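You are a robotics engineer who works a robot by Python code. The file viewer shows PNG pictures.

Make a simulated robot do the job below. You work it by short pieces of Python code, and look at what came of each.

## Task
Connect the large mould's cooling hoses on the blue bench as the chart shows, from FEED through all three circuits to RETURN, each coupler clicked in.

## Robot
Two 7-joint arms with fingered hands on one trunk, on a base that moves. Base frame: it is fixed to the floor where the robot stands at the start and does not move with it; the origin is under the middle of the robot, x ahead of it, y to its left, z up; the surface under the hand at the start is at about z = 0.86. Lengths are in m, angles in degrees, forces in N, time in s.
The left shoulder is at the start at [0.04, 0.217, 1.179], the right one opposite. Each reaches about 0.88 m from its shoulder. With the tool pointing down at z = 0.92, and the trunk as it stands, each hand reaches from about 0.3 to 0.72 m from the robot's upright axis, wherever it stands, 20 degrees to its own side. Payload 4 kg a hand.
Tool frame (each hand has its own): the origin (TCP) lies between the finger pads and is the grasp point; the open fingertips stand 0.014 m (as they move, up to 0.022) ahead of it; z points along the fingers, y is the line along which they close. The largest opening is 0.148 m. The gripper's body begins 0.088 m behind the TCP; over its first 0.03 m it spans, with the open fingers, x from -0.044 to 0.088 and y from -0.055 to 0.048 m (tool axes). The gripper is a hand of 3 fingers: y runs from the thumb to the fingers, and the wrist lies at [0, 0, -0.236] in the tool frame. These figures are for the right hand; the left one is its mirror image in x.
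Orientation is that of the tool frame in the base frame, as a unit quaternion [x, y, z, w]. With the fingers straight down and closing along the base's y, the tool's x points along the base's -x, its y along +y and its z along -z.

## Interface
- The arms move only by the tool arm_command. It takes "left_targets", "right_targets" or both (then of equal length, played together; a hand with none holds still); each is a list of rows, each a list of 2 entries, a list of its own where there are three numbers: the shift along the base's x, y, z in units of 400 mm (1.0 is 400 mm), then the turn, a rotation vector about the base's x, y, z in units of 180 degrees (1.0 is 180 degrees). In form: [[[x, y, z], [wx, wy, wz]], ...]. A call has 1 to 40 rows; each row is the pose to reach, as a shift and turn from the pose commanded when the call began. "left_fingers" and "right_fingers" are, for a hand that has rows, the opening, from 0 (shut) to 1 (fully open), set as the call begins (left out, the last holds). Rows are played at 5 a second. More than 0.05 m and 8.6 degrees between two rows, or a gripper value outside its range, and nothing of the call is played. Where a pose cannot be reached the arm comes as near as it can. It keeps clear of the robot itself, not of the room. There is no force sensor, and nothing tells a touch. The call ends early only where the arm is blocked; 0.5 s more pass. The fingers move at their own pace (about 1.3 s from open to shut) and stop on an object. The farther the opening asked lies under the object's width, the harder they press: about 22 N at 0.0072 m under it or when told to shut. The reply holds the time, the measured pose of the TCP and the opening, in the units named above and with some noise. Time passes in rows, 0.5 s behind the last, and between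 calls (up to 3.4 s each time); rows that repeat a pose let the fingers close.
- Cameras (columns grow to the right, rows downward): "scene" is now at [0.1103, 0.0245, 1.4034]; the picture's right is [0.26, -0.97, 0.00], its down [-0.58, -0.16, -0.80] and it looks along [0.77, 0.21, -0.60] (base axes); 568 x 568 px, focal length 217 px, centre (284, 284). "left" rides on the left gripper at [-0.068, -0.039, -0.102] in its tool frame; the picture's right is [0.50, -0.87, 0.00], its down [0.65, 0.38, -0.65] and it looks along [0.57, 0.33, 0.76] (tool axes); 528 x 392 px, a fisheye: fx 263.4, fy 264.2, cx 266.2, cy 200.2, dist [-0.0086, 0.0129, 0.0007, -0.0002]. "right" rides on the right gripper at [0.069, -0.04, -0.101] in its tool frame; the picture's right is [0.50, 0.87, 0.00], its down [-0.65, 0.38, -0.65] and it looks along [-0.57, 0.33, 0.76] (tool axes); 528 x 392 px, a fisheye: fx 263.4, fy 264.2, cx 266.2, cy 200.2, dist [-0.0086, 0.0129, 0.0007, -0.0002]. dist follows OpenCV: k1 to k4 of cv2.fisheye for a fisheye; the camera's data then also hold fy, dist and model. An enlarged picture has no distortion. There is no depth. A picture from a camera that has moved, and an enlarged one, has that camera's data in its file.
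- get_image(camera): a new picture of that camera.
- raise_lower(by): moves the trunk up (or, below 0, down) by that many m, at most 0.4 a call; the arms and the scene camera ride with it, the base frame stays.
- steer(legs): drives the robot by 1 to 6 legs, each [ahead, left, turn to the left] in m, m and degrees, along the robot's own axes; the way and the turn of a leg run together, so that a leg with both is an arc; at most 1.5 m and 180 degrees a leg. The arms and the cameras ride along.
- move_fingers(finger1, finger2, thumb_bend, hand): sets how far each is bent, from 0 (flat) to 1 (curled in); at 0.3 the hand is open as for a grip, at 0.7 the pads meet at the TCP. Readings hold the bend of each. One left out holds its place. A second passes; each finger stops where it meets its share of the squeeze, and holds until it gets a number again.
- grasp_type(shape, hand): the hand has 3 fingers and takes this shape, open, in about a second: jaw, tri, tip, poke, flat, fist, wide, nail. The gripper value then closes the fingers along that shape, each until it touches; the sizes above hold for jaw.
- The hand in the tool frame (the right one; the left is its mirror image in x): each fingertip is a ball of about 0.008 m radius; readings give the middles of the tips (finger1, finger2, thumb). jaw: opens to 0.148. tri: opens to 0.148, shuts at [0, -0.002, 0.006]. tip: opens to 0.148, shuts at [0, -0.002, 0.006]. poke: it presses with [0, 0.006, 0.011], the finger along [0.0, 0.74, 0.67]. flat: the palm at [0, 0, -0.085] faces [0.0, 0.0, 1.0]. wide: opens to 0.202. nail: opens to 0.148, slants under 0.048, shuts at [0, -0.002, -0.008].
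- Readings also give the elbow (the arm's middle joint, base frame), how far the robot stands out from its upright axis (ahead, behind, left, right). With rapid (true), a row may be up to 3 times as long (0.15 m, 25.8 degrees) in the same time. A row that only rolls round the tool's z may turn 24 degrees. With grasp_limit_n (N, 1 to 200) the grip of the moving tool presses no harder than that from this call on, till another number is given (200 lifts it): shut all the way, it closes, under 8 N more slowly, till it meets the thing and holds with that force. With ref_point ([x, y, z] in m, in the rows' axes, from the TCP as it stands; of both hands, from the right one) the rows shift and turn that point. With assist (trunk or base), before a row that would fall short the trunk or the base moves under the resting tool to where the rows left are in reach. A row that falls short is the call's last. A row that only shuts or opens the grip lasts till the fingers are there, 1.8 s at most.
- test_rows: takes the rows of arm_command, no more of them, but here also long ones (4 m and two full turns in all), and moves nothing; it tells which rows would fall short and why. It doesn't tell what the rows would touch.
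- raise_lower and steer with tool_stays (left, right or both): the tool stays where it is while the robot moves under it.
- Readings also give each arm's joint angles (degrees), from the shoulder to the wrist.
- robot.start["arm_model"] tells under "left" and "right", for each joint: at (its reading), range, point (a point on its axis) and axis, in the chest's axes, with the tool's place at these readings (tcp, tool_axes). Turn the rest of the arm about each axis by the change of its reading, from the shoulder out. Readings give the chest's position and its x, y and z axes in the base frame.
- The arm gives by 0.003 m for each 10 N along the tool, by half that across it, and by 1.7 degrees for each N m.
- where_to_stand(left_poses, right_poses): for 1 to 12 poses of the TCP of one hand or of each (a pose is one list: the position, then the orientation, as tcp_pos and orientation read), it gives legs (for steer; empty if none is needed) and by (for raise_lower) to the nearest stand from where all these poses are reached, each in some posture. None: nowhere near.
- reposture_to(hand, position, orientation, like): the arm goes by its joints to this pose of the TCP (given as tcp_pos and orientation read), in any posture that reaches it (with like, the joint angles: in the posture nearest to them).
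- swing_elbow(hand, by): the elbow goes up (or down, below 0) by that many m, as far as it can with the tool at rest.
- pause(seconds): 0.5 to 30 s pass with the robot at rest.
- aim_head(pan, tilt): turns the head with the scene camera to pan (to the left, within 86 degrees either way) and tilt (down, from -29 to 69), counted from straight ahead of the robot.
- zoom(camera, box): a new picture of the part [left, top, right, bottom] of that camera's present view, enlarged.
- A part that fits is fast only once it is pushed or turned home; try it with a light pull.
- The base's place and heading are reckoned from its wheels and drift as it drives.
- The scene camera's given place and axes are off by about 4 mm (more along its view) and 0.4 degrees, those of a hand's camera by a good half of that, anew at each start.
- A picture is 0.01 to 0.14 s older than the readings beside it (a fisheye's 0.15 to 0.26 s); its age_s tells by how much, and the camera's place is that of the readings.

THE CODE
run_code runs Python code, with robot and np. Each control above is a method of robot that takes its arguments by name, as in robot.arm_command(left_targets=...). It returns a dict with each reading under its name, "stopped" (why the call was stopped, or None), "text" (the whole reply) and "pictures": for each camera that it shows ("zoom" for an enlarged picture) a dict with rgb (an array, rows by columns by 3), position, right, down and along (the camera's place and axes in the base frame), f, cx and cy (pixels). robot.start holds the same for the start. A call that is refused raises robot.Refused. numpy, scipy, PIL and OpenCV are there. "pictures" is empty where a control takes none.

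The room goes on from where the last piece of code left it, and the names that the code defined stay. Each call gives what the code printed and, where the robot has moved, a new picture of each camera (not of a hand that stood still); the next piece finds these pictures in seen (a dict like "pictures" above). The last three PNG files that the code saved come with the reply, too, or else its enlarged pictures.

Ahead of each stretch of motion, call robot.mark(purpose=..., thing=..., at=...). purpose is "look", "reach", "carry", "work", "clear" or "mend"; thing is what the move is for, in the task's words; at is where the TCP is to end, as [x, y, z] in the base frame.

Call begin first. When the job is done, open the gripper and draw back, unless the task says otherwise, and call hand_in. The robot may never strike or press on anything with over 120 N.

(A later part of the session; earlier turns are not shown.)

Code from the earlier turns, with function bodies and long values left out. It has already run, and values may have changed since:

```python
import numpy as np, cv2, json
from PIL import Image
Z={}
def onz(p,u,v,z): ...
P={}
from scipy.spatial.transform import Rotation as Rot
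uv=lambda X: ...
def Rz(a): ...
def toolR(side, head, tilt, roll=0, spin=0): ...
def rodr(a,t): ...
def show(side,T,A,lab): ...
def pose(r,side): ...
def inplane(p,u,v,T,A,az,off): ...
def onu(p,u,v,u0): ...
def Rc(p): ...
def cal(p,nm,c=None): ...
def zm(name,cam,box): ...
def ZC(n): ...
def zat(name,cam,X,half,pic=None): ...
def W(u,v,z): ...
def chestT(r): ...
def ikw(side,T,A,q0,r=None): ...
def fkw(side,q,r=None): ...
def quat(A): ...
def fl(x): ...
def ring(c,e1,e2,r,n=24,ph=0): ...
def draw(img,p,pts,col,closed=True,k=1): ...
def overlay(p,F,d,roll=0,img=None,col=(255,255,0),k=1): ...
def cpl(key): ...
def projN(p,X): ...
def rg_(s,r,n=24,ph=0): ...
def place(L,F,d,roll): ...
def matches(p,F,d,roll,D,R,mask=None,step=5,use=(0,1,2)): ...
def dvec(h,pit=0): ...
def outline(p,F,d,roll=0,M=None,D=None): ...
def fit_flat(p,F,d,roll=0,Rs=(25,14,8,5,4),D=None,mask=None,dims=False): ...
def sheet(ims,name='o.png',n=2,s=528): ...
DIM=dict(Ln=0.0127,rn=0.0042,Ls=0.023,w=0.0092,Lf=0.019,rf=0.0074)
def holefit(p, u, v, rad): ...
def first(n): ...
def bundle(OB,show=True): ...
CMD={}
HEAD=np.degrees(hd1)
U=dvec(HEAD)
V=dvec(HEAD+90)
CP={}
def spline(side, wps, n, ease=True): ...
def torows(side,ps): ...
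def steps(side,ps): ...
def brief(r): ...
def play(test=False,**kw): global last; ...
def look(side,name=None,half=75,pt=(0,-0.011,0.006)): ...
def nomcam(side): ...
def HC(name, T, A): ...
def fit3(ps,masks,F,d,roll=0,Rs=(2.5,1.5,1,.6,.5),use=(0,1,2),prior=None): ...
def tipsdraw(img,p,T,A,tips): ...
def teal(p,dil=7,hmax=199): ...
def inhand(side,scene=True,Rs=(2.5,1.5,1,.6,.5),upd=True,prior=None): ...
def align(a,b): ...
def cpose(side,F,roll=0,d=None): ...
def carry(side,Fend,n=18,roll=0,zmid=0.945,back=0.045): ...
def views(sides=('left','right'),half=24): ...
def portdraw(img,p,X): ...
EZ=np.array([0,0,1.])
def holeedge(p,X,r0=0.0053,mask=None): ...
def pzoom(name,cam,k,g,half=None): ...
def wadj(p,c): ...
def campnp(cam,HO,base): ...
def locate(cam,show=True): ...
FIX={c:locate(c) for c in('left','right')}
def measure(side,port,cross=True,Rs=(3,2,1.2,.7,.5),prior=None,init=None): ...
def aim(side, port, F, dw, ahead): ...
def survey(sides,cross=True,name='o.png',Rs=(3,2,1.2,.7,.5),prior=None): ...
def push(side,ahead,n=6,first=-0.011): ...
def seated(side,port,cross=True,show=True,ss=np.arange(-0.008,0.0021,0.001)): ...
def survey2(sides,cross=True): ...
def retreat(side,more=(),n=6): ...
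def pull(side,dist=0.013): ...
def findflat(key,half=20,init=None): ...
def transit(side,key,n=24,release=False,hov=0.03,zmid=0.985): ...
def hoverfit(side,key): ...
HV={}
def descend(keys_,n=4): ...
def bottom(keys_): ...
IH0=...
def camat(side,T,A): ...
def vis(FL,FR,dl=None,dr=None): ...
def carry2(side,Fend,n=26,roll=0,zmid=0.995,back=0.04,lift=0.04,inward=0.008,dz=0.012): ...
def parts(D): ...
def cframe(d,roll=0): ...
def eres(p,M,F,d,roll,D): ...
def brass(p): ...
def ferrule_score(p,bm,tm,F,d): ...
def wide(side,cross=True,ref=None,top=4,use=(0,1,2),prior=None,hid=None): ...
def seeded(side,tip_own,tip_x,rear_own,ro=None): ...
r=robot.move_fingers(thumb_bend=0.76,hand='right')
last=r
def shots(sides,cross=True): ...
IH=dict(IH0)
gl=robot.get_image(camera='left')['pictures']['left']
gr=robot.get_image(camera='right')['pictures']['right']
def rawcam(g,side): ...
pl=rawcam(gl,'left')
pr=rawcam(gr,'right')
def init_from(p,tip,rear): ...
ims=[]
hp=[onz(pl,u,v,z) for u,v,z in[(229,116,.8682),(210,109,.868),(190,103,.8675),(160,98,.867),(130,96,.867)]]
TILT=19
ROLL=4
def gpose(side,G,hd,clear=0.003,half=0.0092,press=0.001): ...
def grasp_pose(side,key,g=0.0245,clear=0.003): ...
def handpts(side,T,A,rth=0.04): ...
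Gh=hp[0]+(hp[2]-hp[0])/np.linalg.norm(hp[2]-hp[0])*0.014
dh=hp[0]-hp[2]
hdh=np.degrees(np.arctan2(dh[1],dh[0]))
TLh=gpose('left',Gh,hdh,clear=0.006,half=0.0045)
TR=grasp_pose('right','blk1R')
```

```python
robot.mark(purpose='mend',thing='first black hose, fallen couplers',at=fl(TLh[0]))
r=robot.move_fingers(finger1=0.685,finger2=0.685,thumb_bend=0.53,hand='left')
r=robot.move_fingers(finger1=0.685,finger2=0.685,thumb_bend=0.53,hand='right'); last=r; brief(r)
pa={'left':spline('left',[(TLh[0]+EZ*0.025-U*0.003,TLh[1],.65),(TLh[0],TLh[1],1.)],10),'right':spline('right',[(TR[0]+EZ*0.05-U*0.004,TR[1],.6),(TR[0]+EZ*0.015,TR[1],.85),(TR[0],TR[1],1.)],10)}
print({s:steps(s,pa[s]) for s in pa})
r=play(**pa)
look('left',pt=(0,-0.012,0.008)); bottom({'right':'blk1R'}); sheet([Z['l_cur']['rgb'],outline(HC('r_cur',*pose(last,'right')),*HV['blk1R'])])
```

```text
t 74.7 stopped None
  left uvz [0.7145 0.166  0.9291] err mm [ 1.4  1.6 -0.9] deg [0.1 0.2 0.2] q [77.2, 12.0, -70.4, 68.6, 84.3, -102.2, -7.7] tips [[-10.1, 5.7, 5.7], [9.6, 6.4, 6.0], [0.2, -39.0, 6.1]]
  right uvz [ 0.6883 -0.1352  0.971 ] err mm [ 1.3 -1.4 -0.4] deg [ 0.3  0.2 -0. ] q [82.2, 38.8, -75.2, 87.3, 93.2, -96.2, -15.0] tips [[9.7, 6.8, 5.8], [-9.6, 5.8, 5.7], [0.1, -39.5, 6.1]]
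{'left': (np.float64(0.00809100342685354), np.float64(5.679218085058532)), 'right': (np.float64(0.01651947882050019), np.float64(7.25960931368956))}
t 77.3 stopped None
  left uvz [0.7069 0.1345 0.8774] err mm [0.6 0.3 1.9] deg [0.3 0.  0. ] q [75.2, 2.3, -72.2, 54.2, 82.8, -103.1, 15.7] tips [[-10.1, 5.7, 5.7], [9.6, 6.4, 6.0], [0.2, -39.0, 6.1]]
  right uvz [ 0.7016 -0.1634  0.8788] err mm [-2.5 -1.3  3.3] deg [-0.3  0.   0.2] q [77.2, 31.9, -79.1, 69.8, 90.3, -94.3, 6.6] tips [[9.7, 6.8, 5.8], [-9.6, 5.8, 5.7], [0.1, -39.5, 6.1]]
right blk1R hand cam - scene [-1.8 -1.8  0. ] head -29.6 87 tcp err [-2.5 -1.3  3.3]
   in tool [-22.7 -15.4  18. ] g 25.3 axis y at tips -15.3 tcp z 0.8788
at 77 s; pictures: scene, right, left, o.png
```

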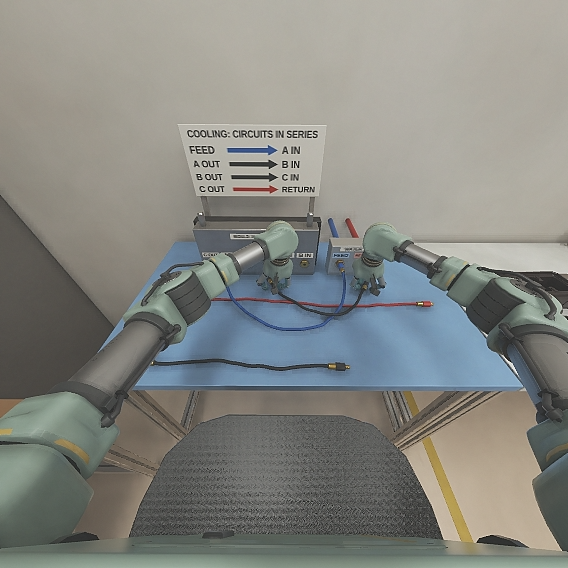

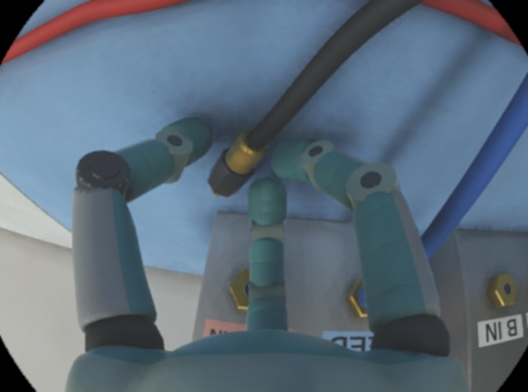

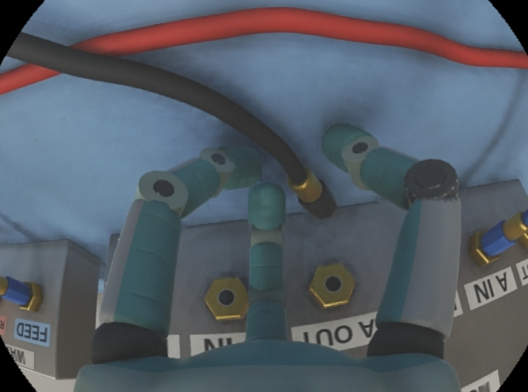

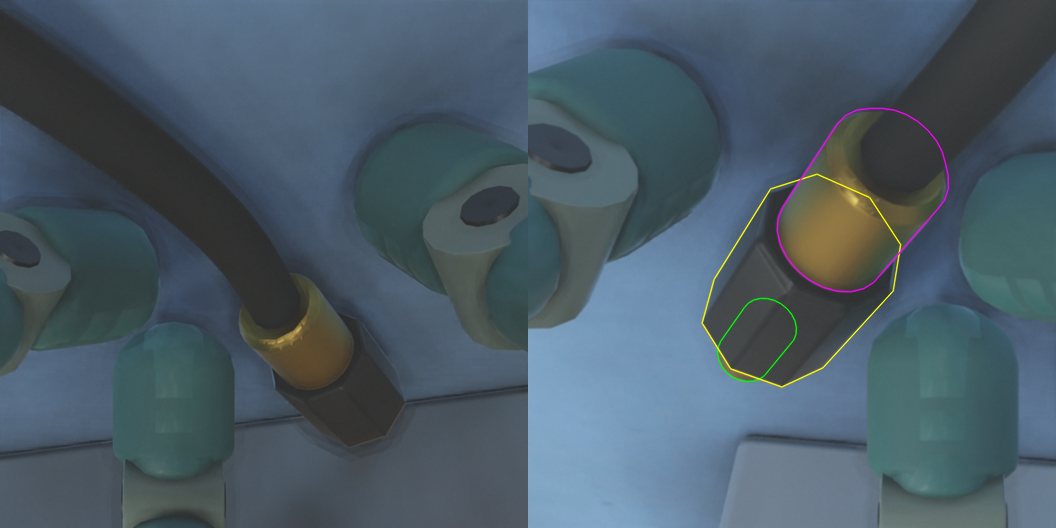

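```python
r=robot.move_fingers(thumb_bend=0.68,hand='left'); last=r
T0,A0=CMD['left']; A1=Rz(-6)@A0
pa=spline('left',[(T0+EZ*0.005-U*0.012,A0,.3),(T0+EZ*0.005-U*0.055+V*0.0,A1,1.)],7)
robot.mark(purpose='mend',thing='first black hose, left end clear of the mould',at=fl(pa[-1][0]))
r=play(left=pa)
look('left',pt=(0.01,-0.008,0.012)); sheet([Z['l_cur']['rgb']],n=1)
```

```text
t 80.8 stopped None
  left uvz [0.6514 0.1342 0.8807] err mm [0.2 0.  0.2] deg [ 0.2 -0.2  0.2] q [72.9, 10.1, -74.0, 76.6, 87.9, -111.0, 26.2] tips [[-9.5, 7.1, 6.9], [9.6, 6.4, 6.0], [-0.4, -17.2, 10.5]]
  right uvz [ 0.7041 -0.1609  0.8768] err mm [-0.1  1.3  1.3] deg [-0.2  0.1  0.2] q [77.2, 31.8, -79.1, 69.5, 90.5, -94.3, 6.6] tips [[8.9, 4.8, 4.8], [-9.6, 5.8, 5.7], [0.5, -38.5, 4.3]]
at 81 s; pictures: scene, left, o.png
```

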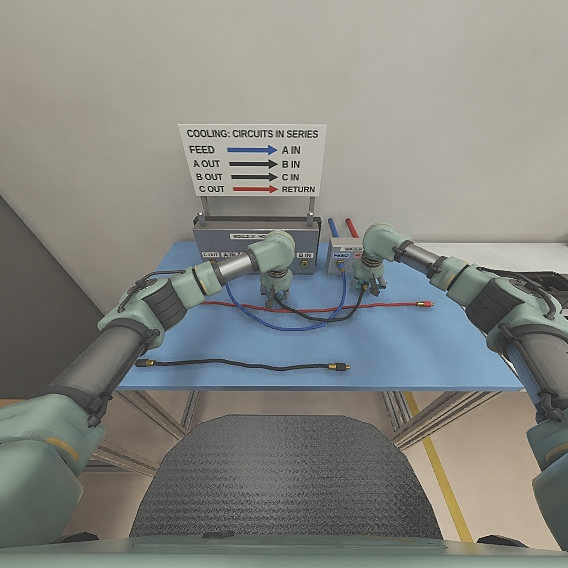

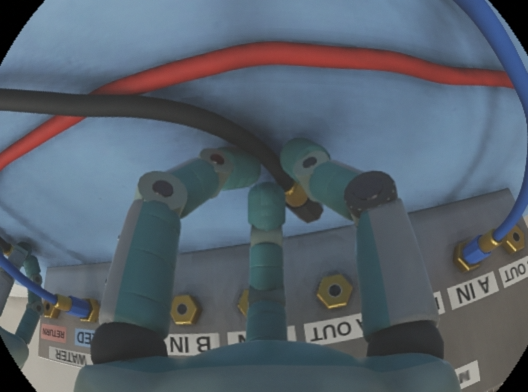

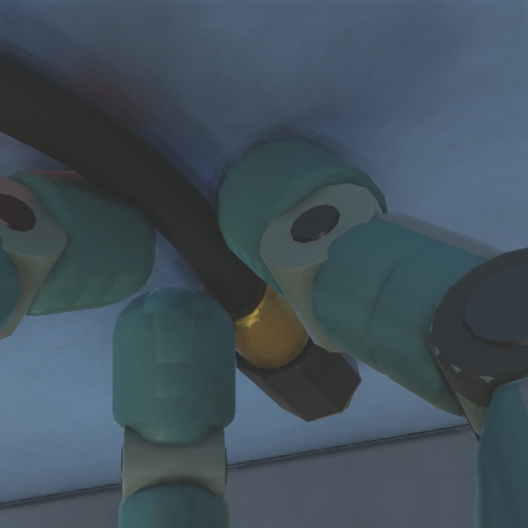

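```python
r=robot.move_fingers(thumb_bend=0.53,hand='left'); last=r; brief(r)
FIX['left']=locate('left')
g=robot.get_image(camera='left')['pictures']['left']; Image.fromarray(g['rgb']).save('raw.png')
T,A=pose(last,'left'); zat('l_cur','left',W(0.685,0.155,0.868),60)
bottom({'right':'blk1R'}); sheet([Z['l_cur']['rgb'],outline(HC('r_cur',*pose(last,'right')),*HV['blk1R'])])
```

```text
t 82.3 stopped None
  left uvz [0.6504 0.1355 0.8796] err mm [-0.8  1.3 -0.9] deg [ 0.1 -0.1  0.2] q [72.8, 10.2, -74.0, 76.6, 87.8, -110.8, 26.2] tips [[-9.7, 5.7, 5.8], [9.6, 6.4, 6.0], [-0.2, -40.3, 6.0]]
  right uvz [ 0.7043 -0.1605  0.8773] err mm [0.2 1.6 1.8] deg [-0.2 -0.   0.2] q [77.2, 31.8, -79.1, 69.7, 90.4, -94.3, 6.6] tips [[11.5, 6.4, 4.9], [-9.6, 5.8, 5.7], [0.0, -39.8, 4.8]]
left cam fix mm [ 1.6  0.  -0.3] deg [ 0.16  0.01 -0.11] maxres 0.4 4 ['COUT', 'AOUT', 'BIN', 'RETURN']
right blk1R hand cam - scene [-0.3  0.   0. ] head -28.3 103 tcp err [0.2 1.6 1.8]
   in tool [-22.7 -16.9  16.3] g 24.8 axis y at tips -17.3 tcp z 0.8773
at 82 s; pictures: scene, left, raw.png, o.png
```

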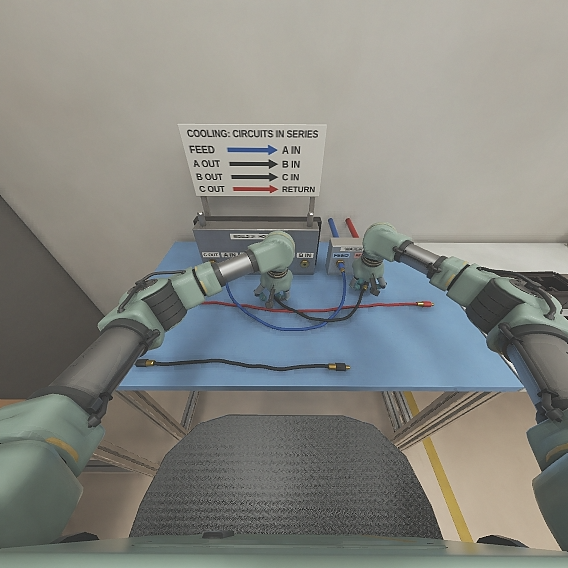

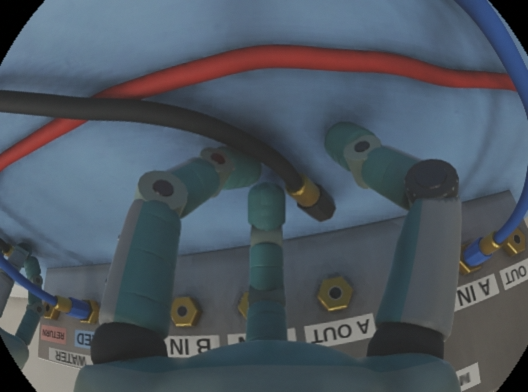

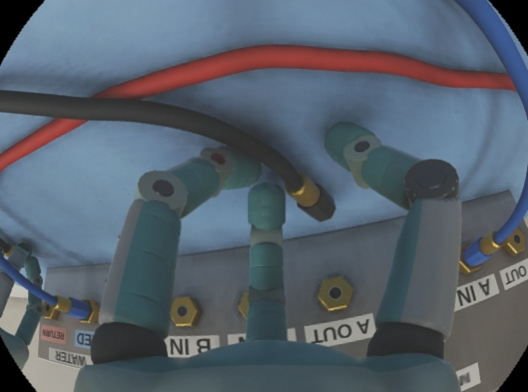

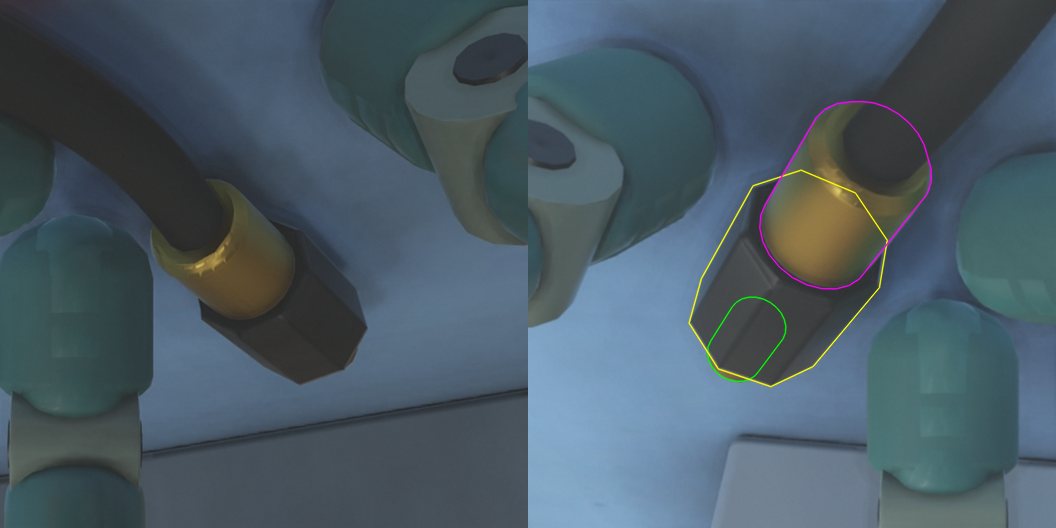

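```python
p=HC('l_cur',*pose(last,'left')); CP['blk1L']=init_from(p,(338,352),(192,226)); F,d=CP['blk1L']; CP['blk1L']=(onz(p,192,226,0.8682)+d*0.041,d)
im=hoverfit('left','blk1L'); CP['blk1L']=HV['blk1L']; print(uv(CP['blk1L'][0]))
T,A=grasp_pose('left','blk1L'); T0,A0=CMD['left']
pa={'left':spline('left',[(T0+(T-T0)*0.3+EZ*0.008,A0,.35),(T+EZ*0.008,A,.75),(T,A,1.)],6)}
TR0,AR0=CMD['right']; pa['right']=[(TR0-AR0[:,1]*0.003*[1,1,0],AR0)]
robot.mark(purpose='reach',thing='first black hose couplers',at=fl(T))
r=play(**pa)
bottom({'left':'blk1L','right':'blk1R'})
```

```text
len 0.052914318053446825
left blk1L hand cam - scene [-0.1 -0.3  0. ] head 23.5 87 tcp err [-0.8  1.3 -0.9]
[0.7056 0.1659 0.8682]
t 84.2 stopped None
  left uvz [0.6873 0.1427 0.878 ] err mm [0.2 0.7 2.5] deg [ 0.2  0.3 -0.2] q [73.9, 6.4, -72.4, 63.6, 85.1, -107.0, 21.1] tips [[-9.7, 5.7, 5.8], [9.6, 6.4, 6.0], [-0.2, -40.3, 6.0]]
  right uvz [ 0.7008 -0.1645  0.8779] err mm [-1.9  0.3  2.4] deg [-0.3  0.   0.1] q [77.2, 32.3, -79.1, 70.2, 90.5, -94.4, 6.7] tips [[12.6, 5.7, 6.2], [-9.6, 5.8, 5.7], [0.0, -34.0, 5.8]]
left blk1L hand cam - scene [ 0.9 -1.2  0. ] head 23.4 100 tcp err [0.2 0.7 2.5]
   in tool [ 22.  -13.2  17. ] g 24.4 axis y at tips -13.2 tcp z 0.878
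right blk1R hand cam - scene [-3.4  0.6  0. ] head -28.4 77 tcp err [-1.9  0.3  2.4]
   in tool [-20.7 -12.7  16.6] g 23.0 axis y at tips -13.1 tcp z 0.8779
at 84 s; pictures: scene, right, left, o.png
```

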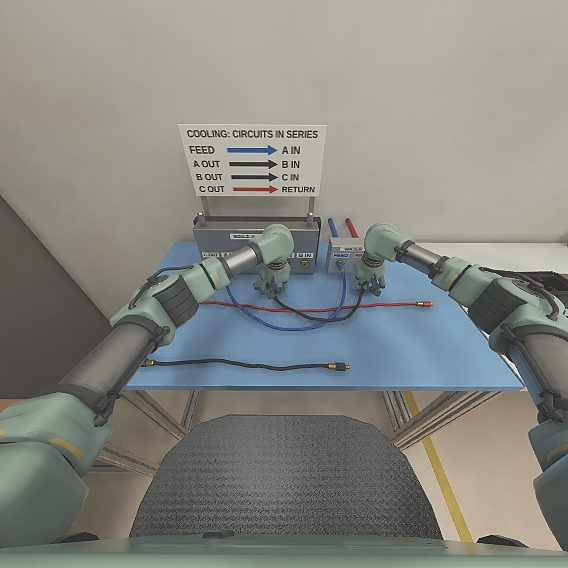

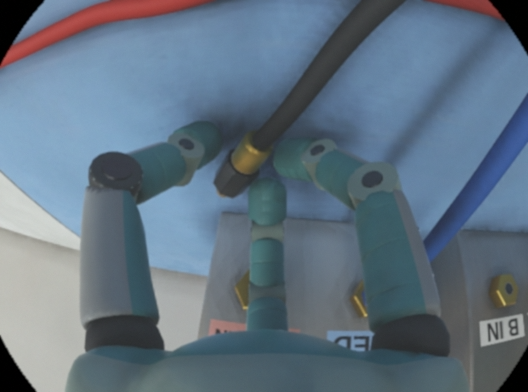

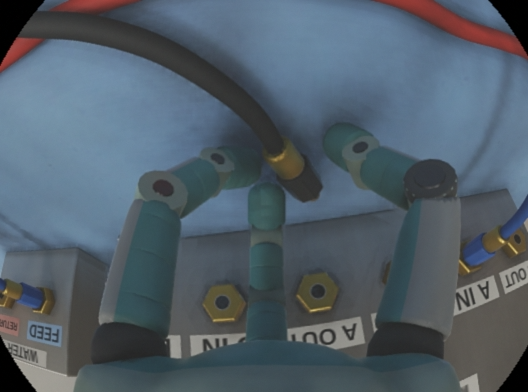

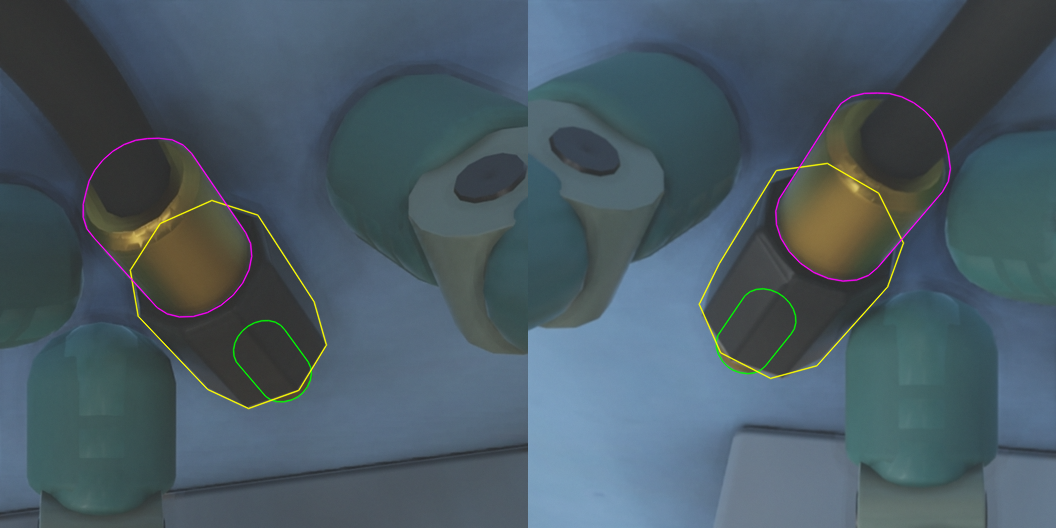

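```python
r=robot.move_fingers(thumb_bend=0.72,hand='left')
r=robot.move_fingers(thumb_bend=0.72,hand='right'); last=r; brief(r); print(r['left_bend'],r['right_bend'])
IH0={'left':(np.array([22,-4,17])/1000,np.array([0.945,-0.025,0.326]),5),'right':(np.array([-21.5,-3,17])/1000,np.array([-0.945,-0.025,0.326]),-5)}
IH=dict(IH0); PORT={'left':'AOUT','right':'BIN'}
shots(['left','right'],cross=False); sheet(wide('left',False,prior=np.array([.3,.3,.3,.03,.03,.03]))+wide('right',False,prior=np.array([.3,.3,.3,.03,.03,.03])))
```

```text
t 87.1 stopped None
  left uvz [0.6868 0.1443 0.8791] err mm [-0.3  2.3  3.6] deg [ 0.6 -0.3 -0. ] q [74.0, 6.4, -72.7, 63.8, 84.7, -107.2, 21.3] tips [[-9.7, 5.7, 5.8], [9.6, 6.4, 6.0], [0.3, -30.7, 7.9]]
  right uvz [ 0.7013 -0.165   0.8811] err mm [-1.4 -0.2  5.6] deg [-0.4 -0.   0.2] q [77.4, 32.3, -79.1, 70.1, 90.5, -94.7, 6.8] tips [[10.0, 6.2, 5.8], [-11.3, 6.7, 6.9], [-0.3, -20.4, 10.0]]
[0.68, 0.68, 0.6] [0.68, 0.67, 0.69]
left cam fix mm [0.6 0.8 0.2] deg [ 0.13 -0.03 -0.08] maxres 0.4 3 ['COUT', 'AOUT', 'CIN']
right cam fix mm [ 0.4 -0.3  0.2] deg [ 0.01 -0.01 -0.04] maxres 0.0 1 ['BIN']
left [20, 11, 7, -1] -0.0 tip-port [-42.4 -14.9 -48.3] yaw,pitch [ 2.2 -6.5] roll 14 tool [13.7 -0.9 12.4] [0.828 0.353 0.436] sd [0.53 0.16 0.82 0.28 1.59]
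right [10, 4, -1, -7] -0.1 tip-port [ -17.2 -215.8  -36.5] yaw,pitch [-16.  23.] roll -3 tool [-26.9   3.5  13.6] [-0.975  0.213 -0.059] sd [1.22 0.11 0.51 0.33 2.38]
at 87 s; pictures: scene, right, left, o.png
```

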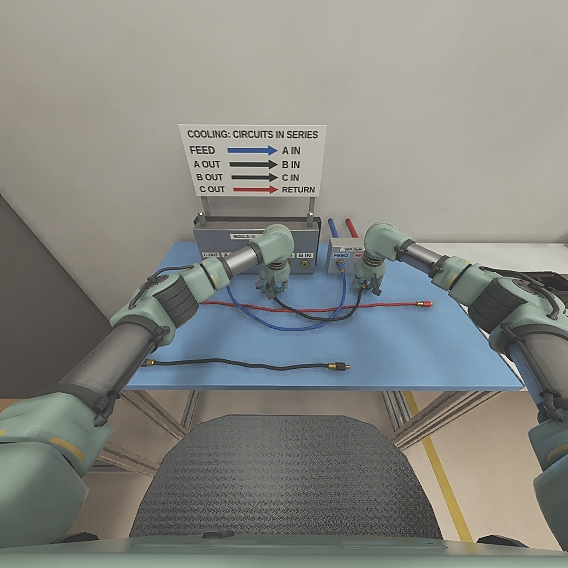

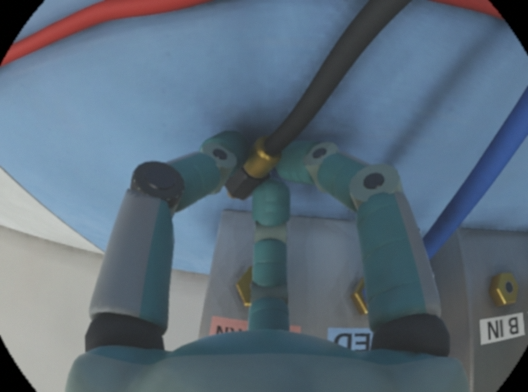

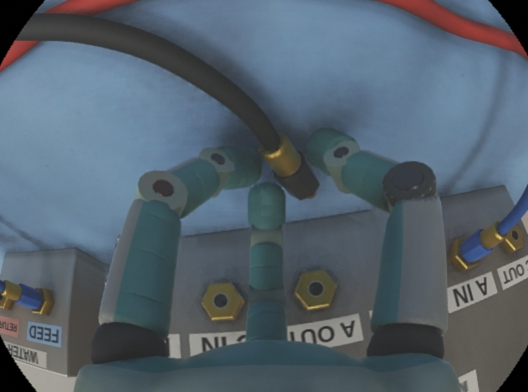

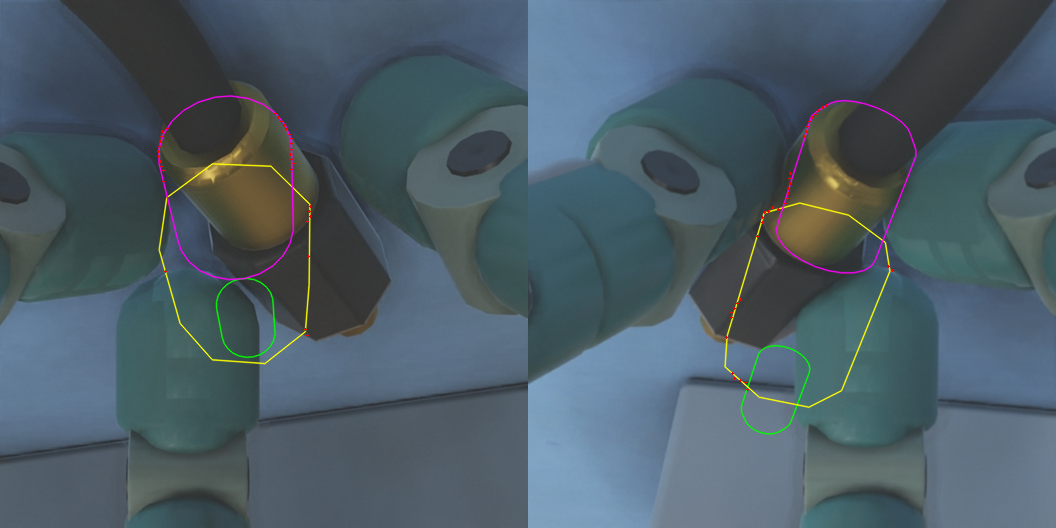

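```python
robot.mark(purpose='mend',thing='grip on the first black hose',at=fl(CMD['left'][0]))
r=robot.move_fingers(thumb_bend=0.55,hand='right')
r=robot.move_fingers(thumb_bend=0.55,hand='left'); last=r; brief(r)
for side,key in(('left','blk1L'),('right','blk1R')):
    T,A=pose(last,side); F,d=CP[key]; CP[key]=(F+(A[:,1]*[1,1,0]*0.003 if side=='right' else 0),d)
bottom({'left':'blk1L','right':'blk1R'})
```

```text
t 89.6 stopped None
  left uvz [0.685  0.1439 0.8795] err mm [-2.1  1.9  4. ] deg [ 0.5 -0.2 -0. ] q [74.1, 6.2, -72.7, 63.8, 84.9, -107.5, 21.6] tips [[-9.7, 5.7, 5.8], [9.6, 6.4, 6.0], [-0.4, -49.3, 8.9]]
  right uvz [ 0.6996 -0.1644  0.8813] err mm [-3.1  0.3  5.8] deg [-0.8  0.2  0.1] q [77.5, 31.9, -79.3, 69.7, 90.8, -95.2, 7.0] tips [[9.7, 5.8, 5.8], [-10.0, 4.5, 5.4], [-0.2, -59.6, 10.3]]
left blk1L hand cam - scene [-1.7  0.5  0. ] head 23.1 101 tcp err [-2.1  1.9  4. ]
   in tool [ 21.3 -13.9  18.6] g 24.2 axis y at tips -14.0 tcp z 0.8795
right blk1R hand cam - scene [-3.7 -3.9  0. ] head -30.8 40 tcp err [-3.1  0.3  5.8]
   in tool [-22.3 -13.3  20.9] g 25.9 axis y at tips -12.7 tcp z 0.8813
at 90 s; pictures: scene, right, left, o.png
```

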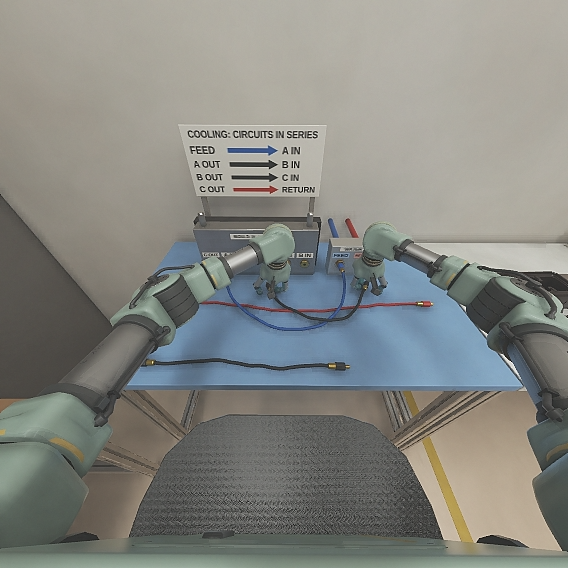

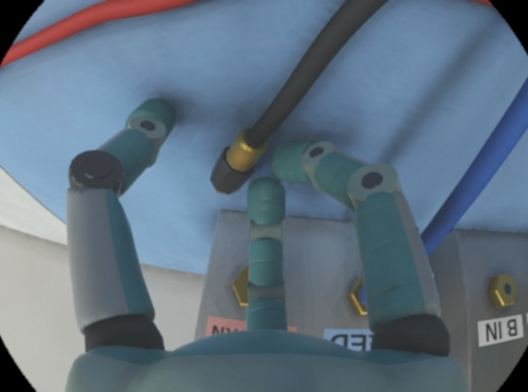

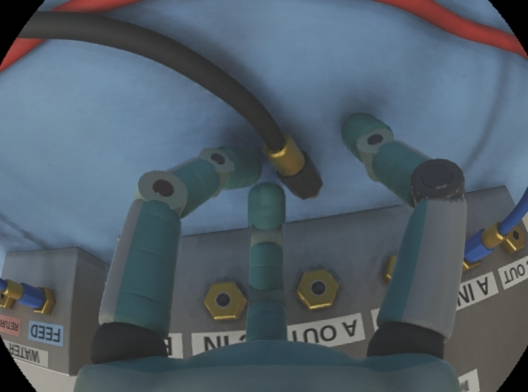

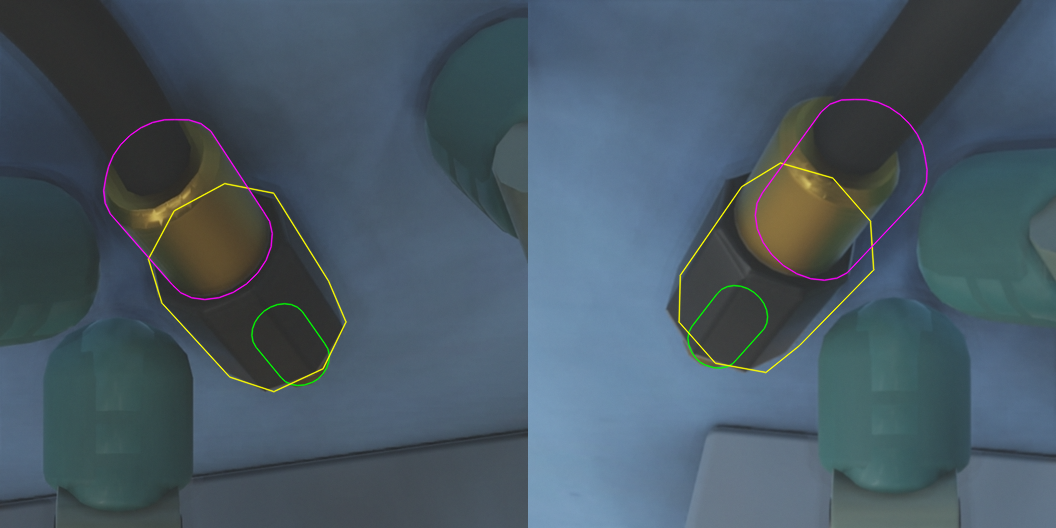

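```python
ROLL=0
CP['blk1L']=(0.5*CP['blk1L'][0]+0.5*HV['blk1L'][0],HV['blk1L'][1])
CP['blk1R']=(W(0.7185,-0.1895,0.8682),dvec(HEAD-28))
pa={}
for side,key in(('left','blk1L'),('right','blk1R')):
    T,A=grasp_pose(side,key); pa[side]=spline(side,[(T+EZ*0.012,A)],3)
r=play(**pa)
bottom({'left':'blk1L','right':'blk1R'})
```

```text
t 91.3 stopped None
  left uvz [0.6865 0.1412 0.8867] err mm [ 0.3 -0.8 -1.1] deg [ 0.1 -0.1  0.2] q [75.9, 3.9, -73.4, 60.4, 87.4, -111.3, 21.7] tips [[-9.7, 5.7, 5.8], [9.6, 6.4, 6.0], [-0.4, -48.8, 10.3]]
  right uvz [ 0.701  -0.1646  0.8886] err mm [-1.2 -0.8  0.8] deg [0.1 0.1 0. ] q [79.1, 30.5, -80.3, 68.6, 92.5, -98.8, 6.6] tips [[9.7, 5.8, 5.8], [-10.1, 5.3, 6.1], [0.5, -60.9, 11.5]]
left blk1L hand cam - scene [-1.6 -2.   0. ] head 23.1 104 tcp err [ 0.3 -0.8 -1.1]
   in tool [ 16.9 -14.5  25.5] g 22.4 axis y at tips -14.7 tcp z 0.8867
right blk1R hand cam - scene [ 0.3 -1.6  0. ] head -27.8 95 tcp err [-1.2 -0.8  0.8]
   in tool [-20.  -15.1  28.4] g 26.1 axis y at tips -15.2 tcp z 0.8886
at 91 s; pictures: scene, right, left, o.png
```

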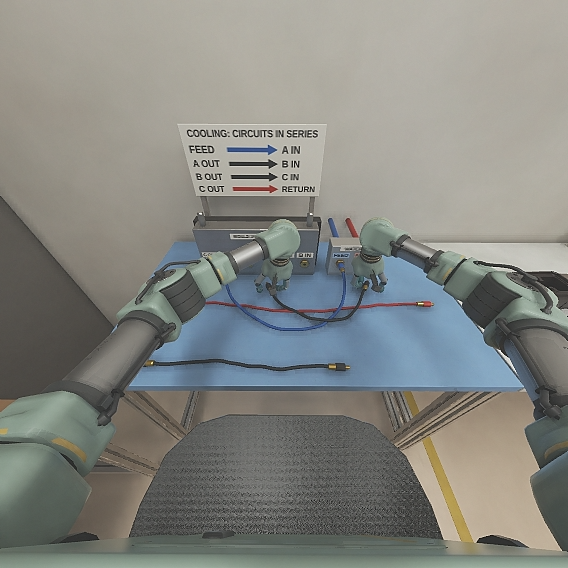

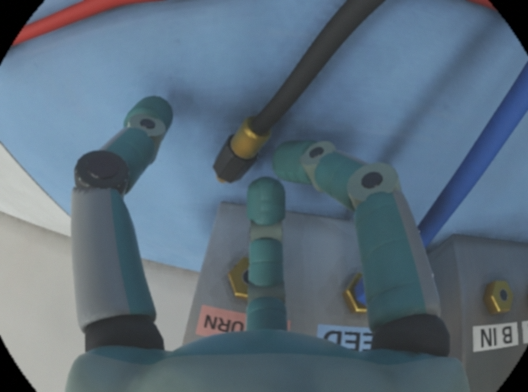

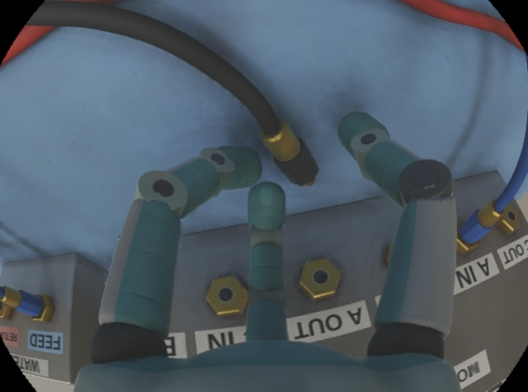

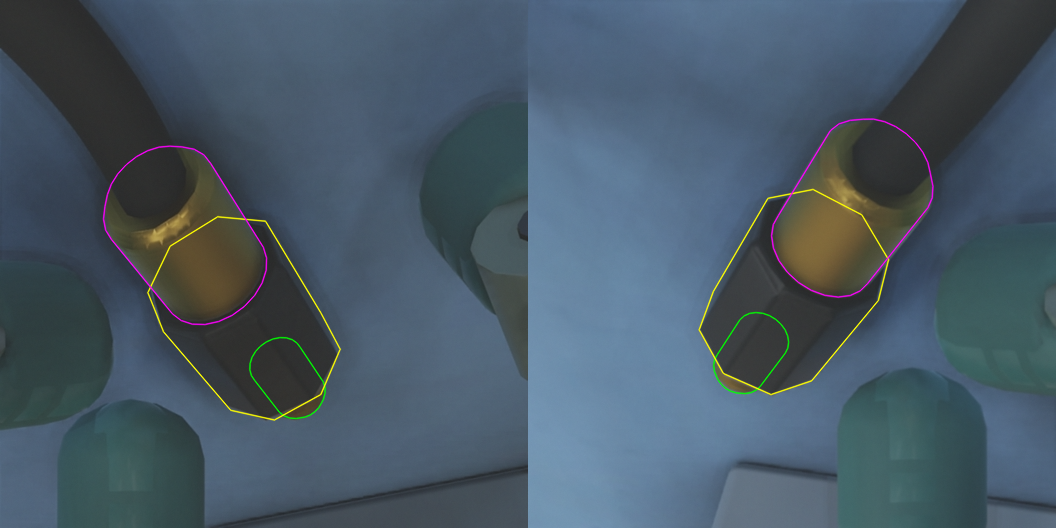

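```python
r=robot.move_fingers(finger1=0.69,finger2=0.69,thumb_bend=0.54,hand='right')
r=robot.move_fingers(finger1=0.69,finger2=0.69,thumb_bend=0.54,hand='left'); last=r; brief(r)
ok=all(abs(r[s+'_fingertips'][2][2]-0.006)<0.002 for s in('left','right')); print(ok)
def gpose(side,G,hd,clear=0.003,half=0.0092,press=0.0003):
    A=toolR(side,hd,TILT,ROLL); sg=-1 if side=='left' else 1
    T=G-A@np.array([0,0.0052-0.008-half-clear,0.006]); rear=T+A@np.array([0.0082*sg,0.0052,0.006]); T=T+EZ*(0.8685-press-rear[2])
    return T,A
def grasp_pose(side,key,g=0.0245,clear=0.002):
    F,d=CP[key]; return gpose(side,F-d*g+EZ*0.002,np.degrees(np.arctan2(d[1],d[0])),clear)
if ok:
    pa={}
    for side,key in(('left','blk1L'),('right','blk1R')):
        CP[key]=(0.4*CP[key][0]+0.6*HV[key][0],HV[key][1]); T,A=grasp_pose(side,key); pa[side]=spline(side,[(T,A)],3)
    r=play(**pa); bottom({'left':'blk1L','right':'blk1R'})
```

```text
t 93.0 stopped None
  left uvz [0.6866 0.1413 0.8865] err mm [ 0.3 -0.7 -1.3] deg [ 0.1 -0.2  0.2] q [75.8, 3.9, -73.4, 60.4, 87.4, -111.3, 21.7] tips [[-9.2, 4.9, 5.8], [9.0, 5.2, 6.3], [0.8, -37.6, 5.9]]
  right uvz [ 0.701  -0.1646  0.8884] err mm [-1.2 -0.8  0.6] deg [0.1 0.1 0. ] q [79.0, 30.5, -80.3, 68.6, 92.5, -98.8, 6.6] tips [[9.5, 4.9, 5.9], [-8.9, 4.9, 6.2], [0.6, -36.9, 5.1]]
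True
t 94.2 stopped None
  left uvz [0.685  0.1413 0.876 ] err mm [ 0.1 -0.5 -0.5] deg [ 0.1 -0.2  0.3] q [74.8, 3.9, -73.7, 60.4, 86.2, -110.2, 21.4] tips [[-7.8, 5.3, 5.6], [9.0, 5.2, 6.3], [0.8, -37.6, 5.9]]
  right uvz [ 0.7009 -0.1661  0.8771] err mm [-0.9 -0.4  0.6] deg [ 0.1  0.1 -0.2] q [78.0, 30.4, -80.2, 67.9, 91.3, -97.3, 5.6] tips [[8.3, 5.0, 5.9], [-7.9, 5.0, 5.5], [0.6, -36.9, 5.1]]
left blk1L hand cam - scene [ 0.3 -0.8  0. ] head 22.7 84 tcp err [ 0.1 -0.5 -0.5]
   in tool [ 22.5 -13.5  16.1] g 24.5 axis y at tips -13.8 tcp z 0.876
right blk1R hand cam - scene [-2.3  0.5  0. ] head -27.8 80 tcp err [-0.9 -0.4  0.6]
   in tool [-20.7 -13.8  16.5] g 23.0 axis y at tips -13.8 tcp z 0.8771
at 94 s; pictures: scene, right, left, o.png
```

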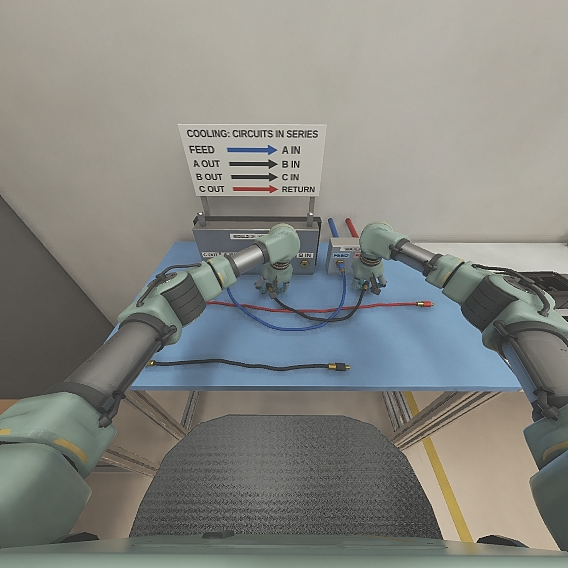

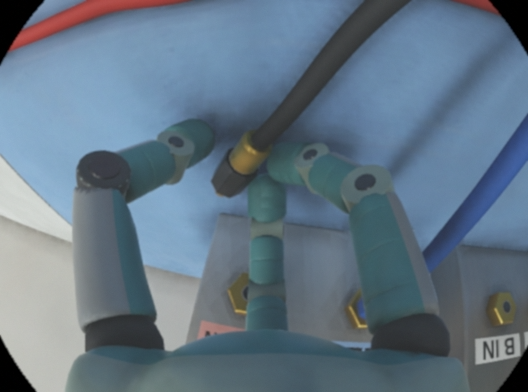

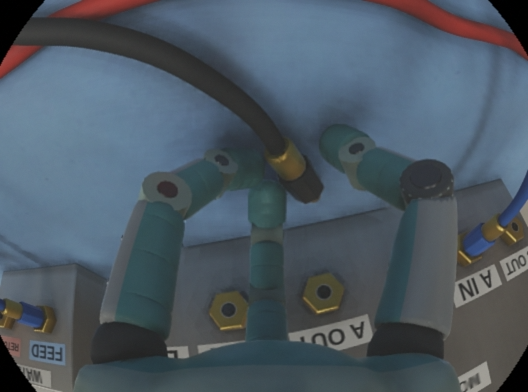

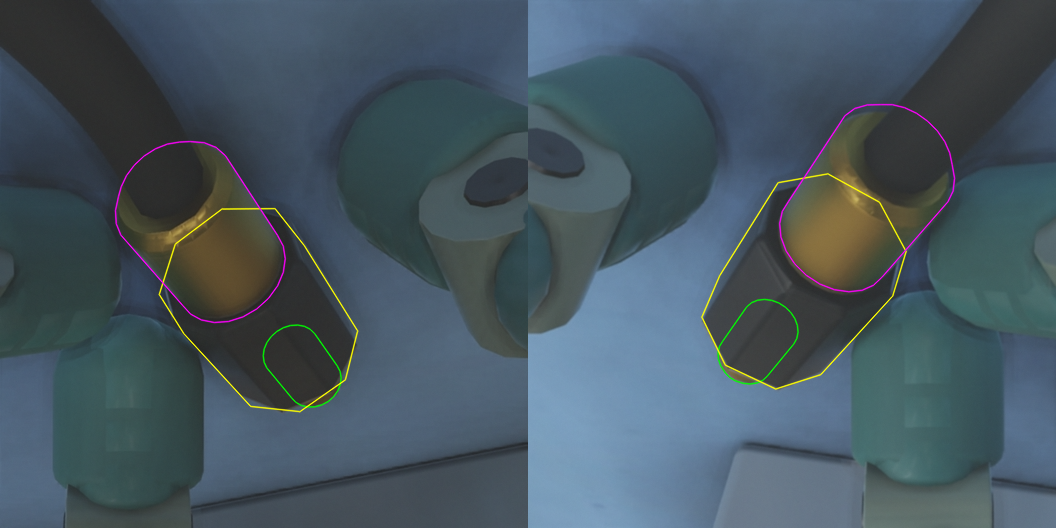

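```python
r=robot.move_fingers(thumb_bend=0.72,hand='left')
r=robot.move_fingers(thumb_bend=0.72,hand='right'); last=r; brief(r); print(r['left_bend'],r['right_bend'])
IH=dict(IH0)
for s in('left','right'): look(s,pt=IH[s][0]-IH[s][1]*.011,half=66)
sheet([Z['l_cur']['rgb'],Z['r_cur']['rgb']])
```

```text
t 97.1 stopped None
  left uvz [0.6851 0.1419 0.8804] err mm [0.2 0.1 3.9] deg [ 0.4 -0.3  0.1] q [75.1, 3.8, -73.7, 60.0, 86.2, -110.5, 21.3] tips [[-8.5, 7.4, 6.7], [9.7, 7.2, 6.8], [0.0, -20.1, 10.5]]
  right uvz [ 0.7015 -0.1667  0.8795] err mm [-0.3 -1.   3. ] deg [-0.4  0.1 -0.3] q [78.2, 30.3, -80.3, 67.5, 91.3, -97.7, 5.6] tips [[4.0, 7.9, 6.1], [-10.3, 8.5, 7.1], [0.2, -19.3, 9.3]]
[0.68, 0.67, 0.69] [0.7, 0.67, 0.68]
at 97 s; pictures: scene, right, left, o.png
```

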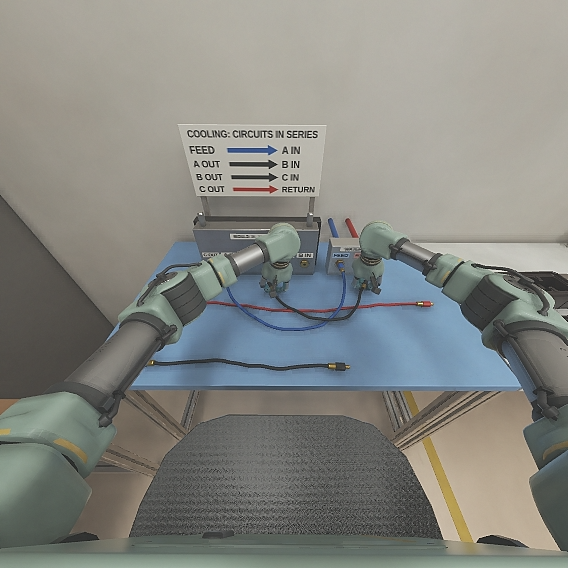

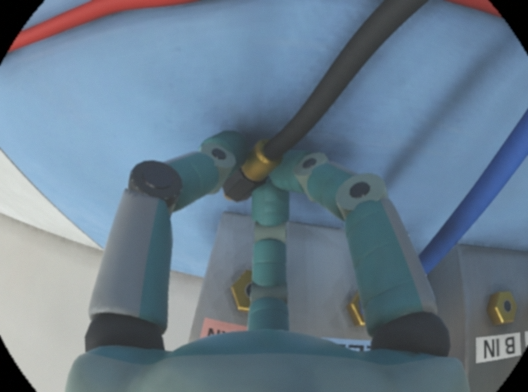

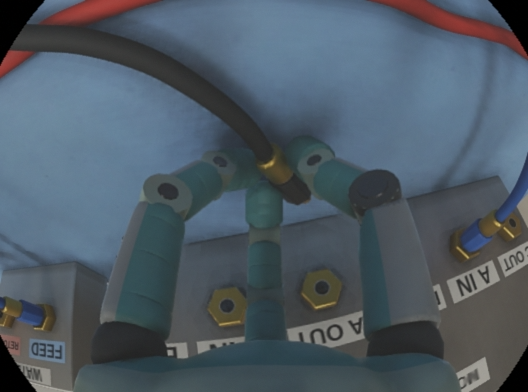

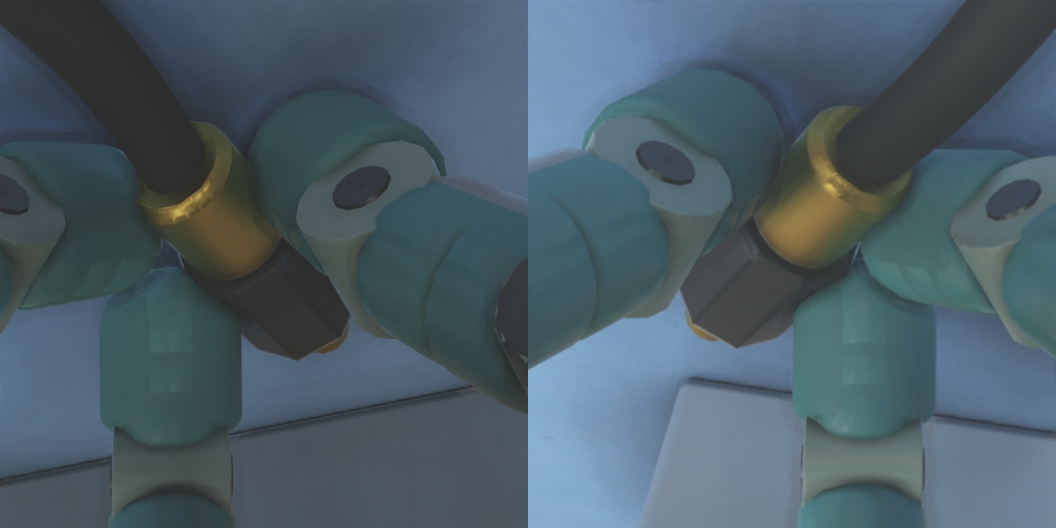

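```python
IH={'left':(np.array([21,-5,19.5])/1000,np.array([0.945,-0.02,0.326]),5),'right':(np.array([-20.5,-5,19.5])/1000,np.array([-0.945,-0.02,0.326]),-5)}; IH0=dict(IH)
FL=P['AOUT']-U*0.026; FR=W(0.715,-0.152,0.935); vis(FL,FR)
def shortcarry(side,Fend,n=12):
    T0,A0=CMD[side]; T1,A1=cpose(side,Fend); rv=Rot.from_matrix(A1@A0.T).as_rotvec(); Aat=lambda s:Rot.from_rotvec(rv*s).as_matrix()@A0
    Tb=T1-U*0.010; return spline(side,[(T0+EZ*0.015,A0,.25),(Tb-EZ*0.003,Aat(.92),.8),(T1,A1,1.)],n)
pa={'left':shortcarry('left',FL),'right':shortcarry('right',FR)}; print({s:steps(s,pa[s]) for s in pa})
robot.mark(purpose='carry',thing='first black hose to A OUT',at=fl(pa['left'][-1][0]))
r=play(**pa)
shots(['left','right']); sheet(wide('left')+wide('right'))
```

```text
[0.732 0.168 0.919] [ 0.715 -0.152  0.935] L in right cam [446. 282.] [473. 274.] R in left cam [ 65. 300.] [ 36. 292.]
{'left': (np.float64(0.009594561527287293), np.float64(5.661694638590308)), 'right': (np.float64(0.013795380555843345), np.float64(6.75814428247163))}
t 100.0 stopped None
  left uvz [0.7064 0.1635 0.9305] err mm [ 0.8  0.2 -0.1] deg [ 0.2 -0.3  0. ] q [77.7, 9.7, -67.8, 63.9, 89.9, -108.1, -8.1] tips [[-6.9, 7.2, 6.7], [9.7, 7.2, 6.8], [0.0, -20.1, 10.5]]
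  right uvz [ 0.6899 -0.1488  0.9465] err mm [ 0.8 -1.3 -0.2] deg [0.2 0.4 0.1] q [81.5, 35.8, -74.5, 76.6, 100.2, -100.3, -21.3] tips [[13.6, 2.8, 6.8], [-7.9, 6.1, 7.1], [-0.3, -21.9, 11.8]]
left cam fix mm [-0.2  0.   0.2] deg [ 0.11 -0.01 -0.06] maxres 0.4 4 ['BOUT', 'AOUT', 'CIN', 'RETURN']
right cam fix mm [-0.1  0.2  0.6] deg [ 0.09 -0.03  0.03] maxres 0.1 1 ['COUT', 'AOUT']
left [121, 120, 116, 94] 0.2 tip-port [-8.2  3.7 -1.6] yaw,pitch [ 1.2 -3.1] roll 38 tool [24.7 -8.1 22. ] [ 0.924 -0.039  0.38 ] sd [0.04 0.07 0.04 0.14 0.13]
right [62, 60, 60, 59] 0.12 tip-port [ -28.2 -181.1   13.9] yaw,pitch [16.2 -3.6] roll 0 tool [-21.9  -0.9  21.5] [-0.893  0.259  0.368] sd [0.08 0.2  0.07 0.33 0.16]
at 100 s; pictures: scene, right, left, o.png
```

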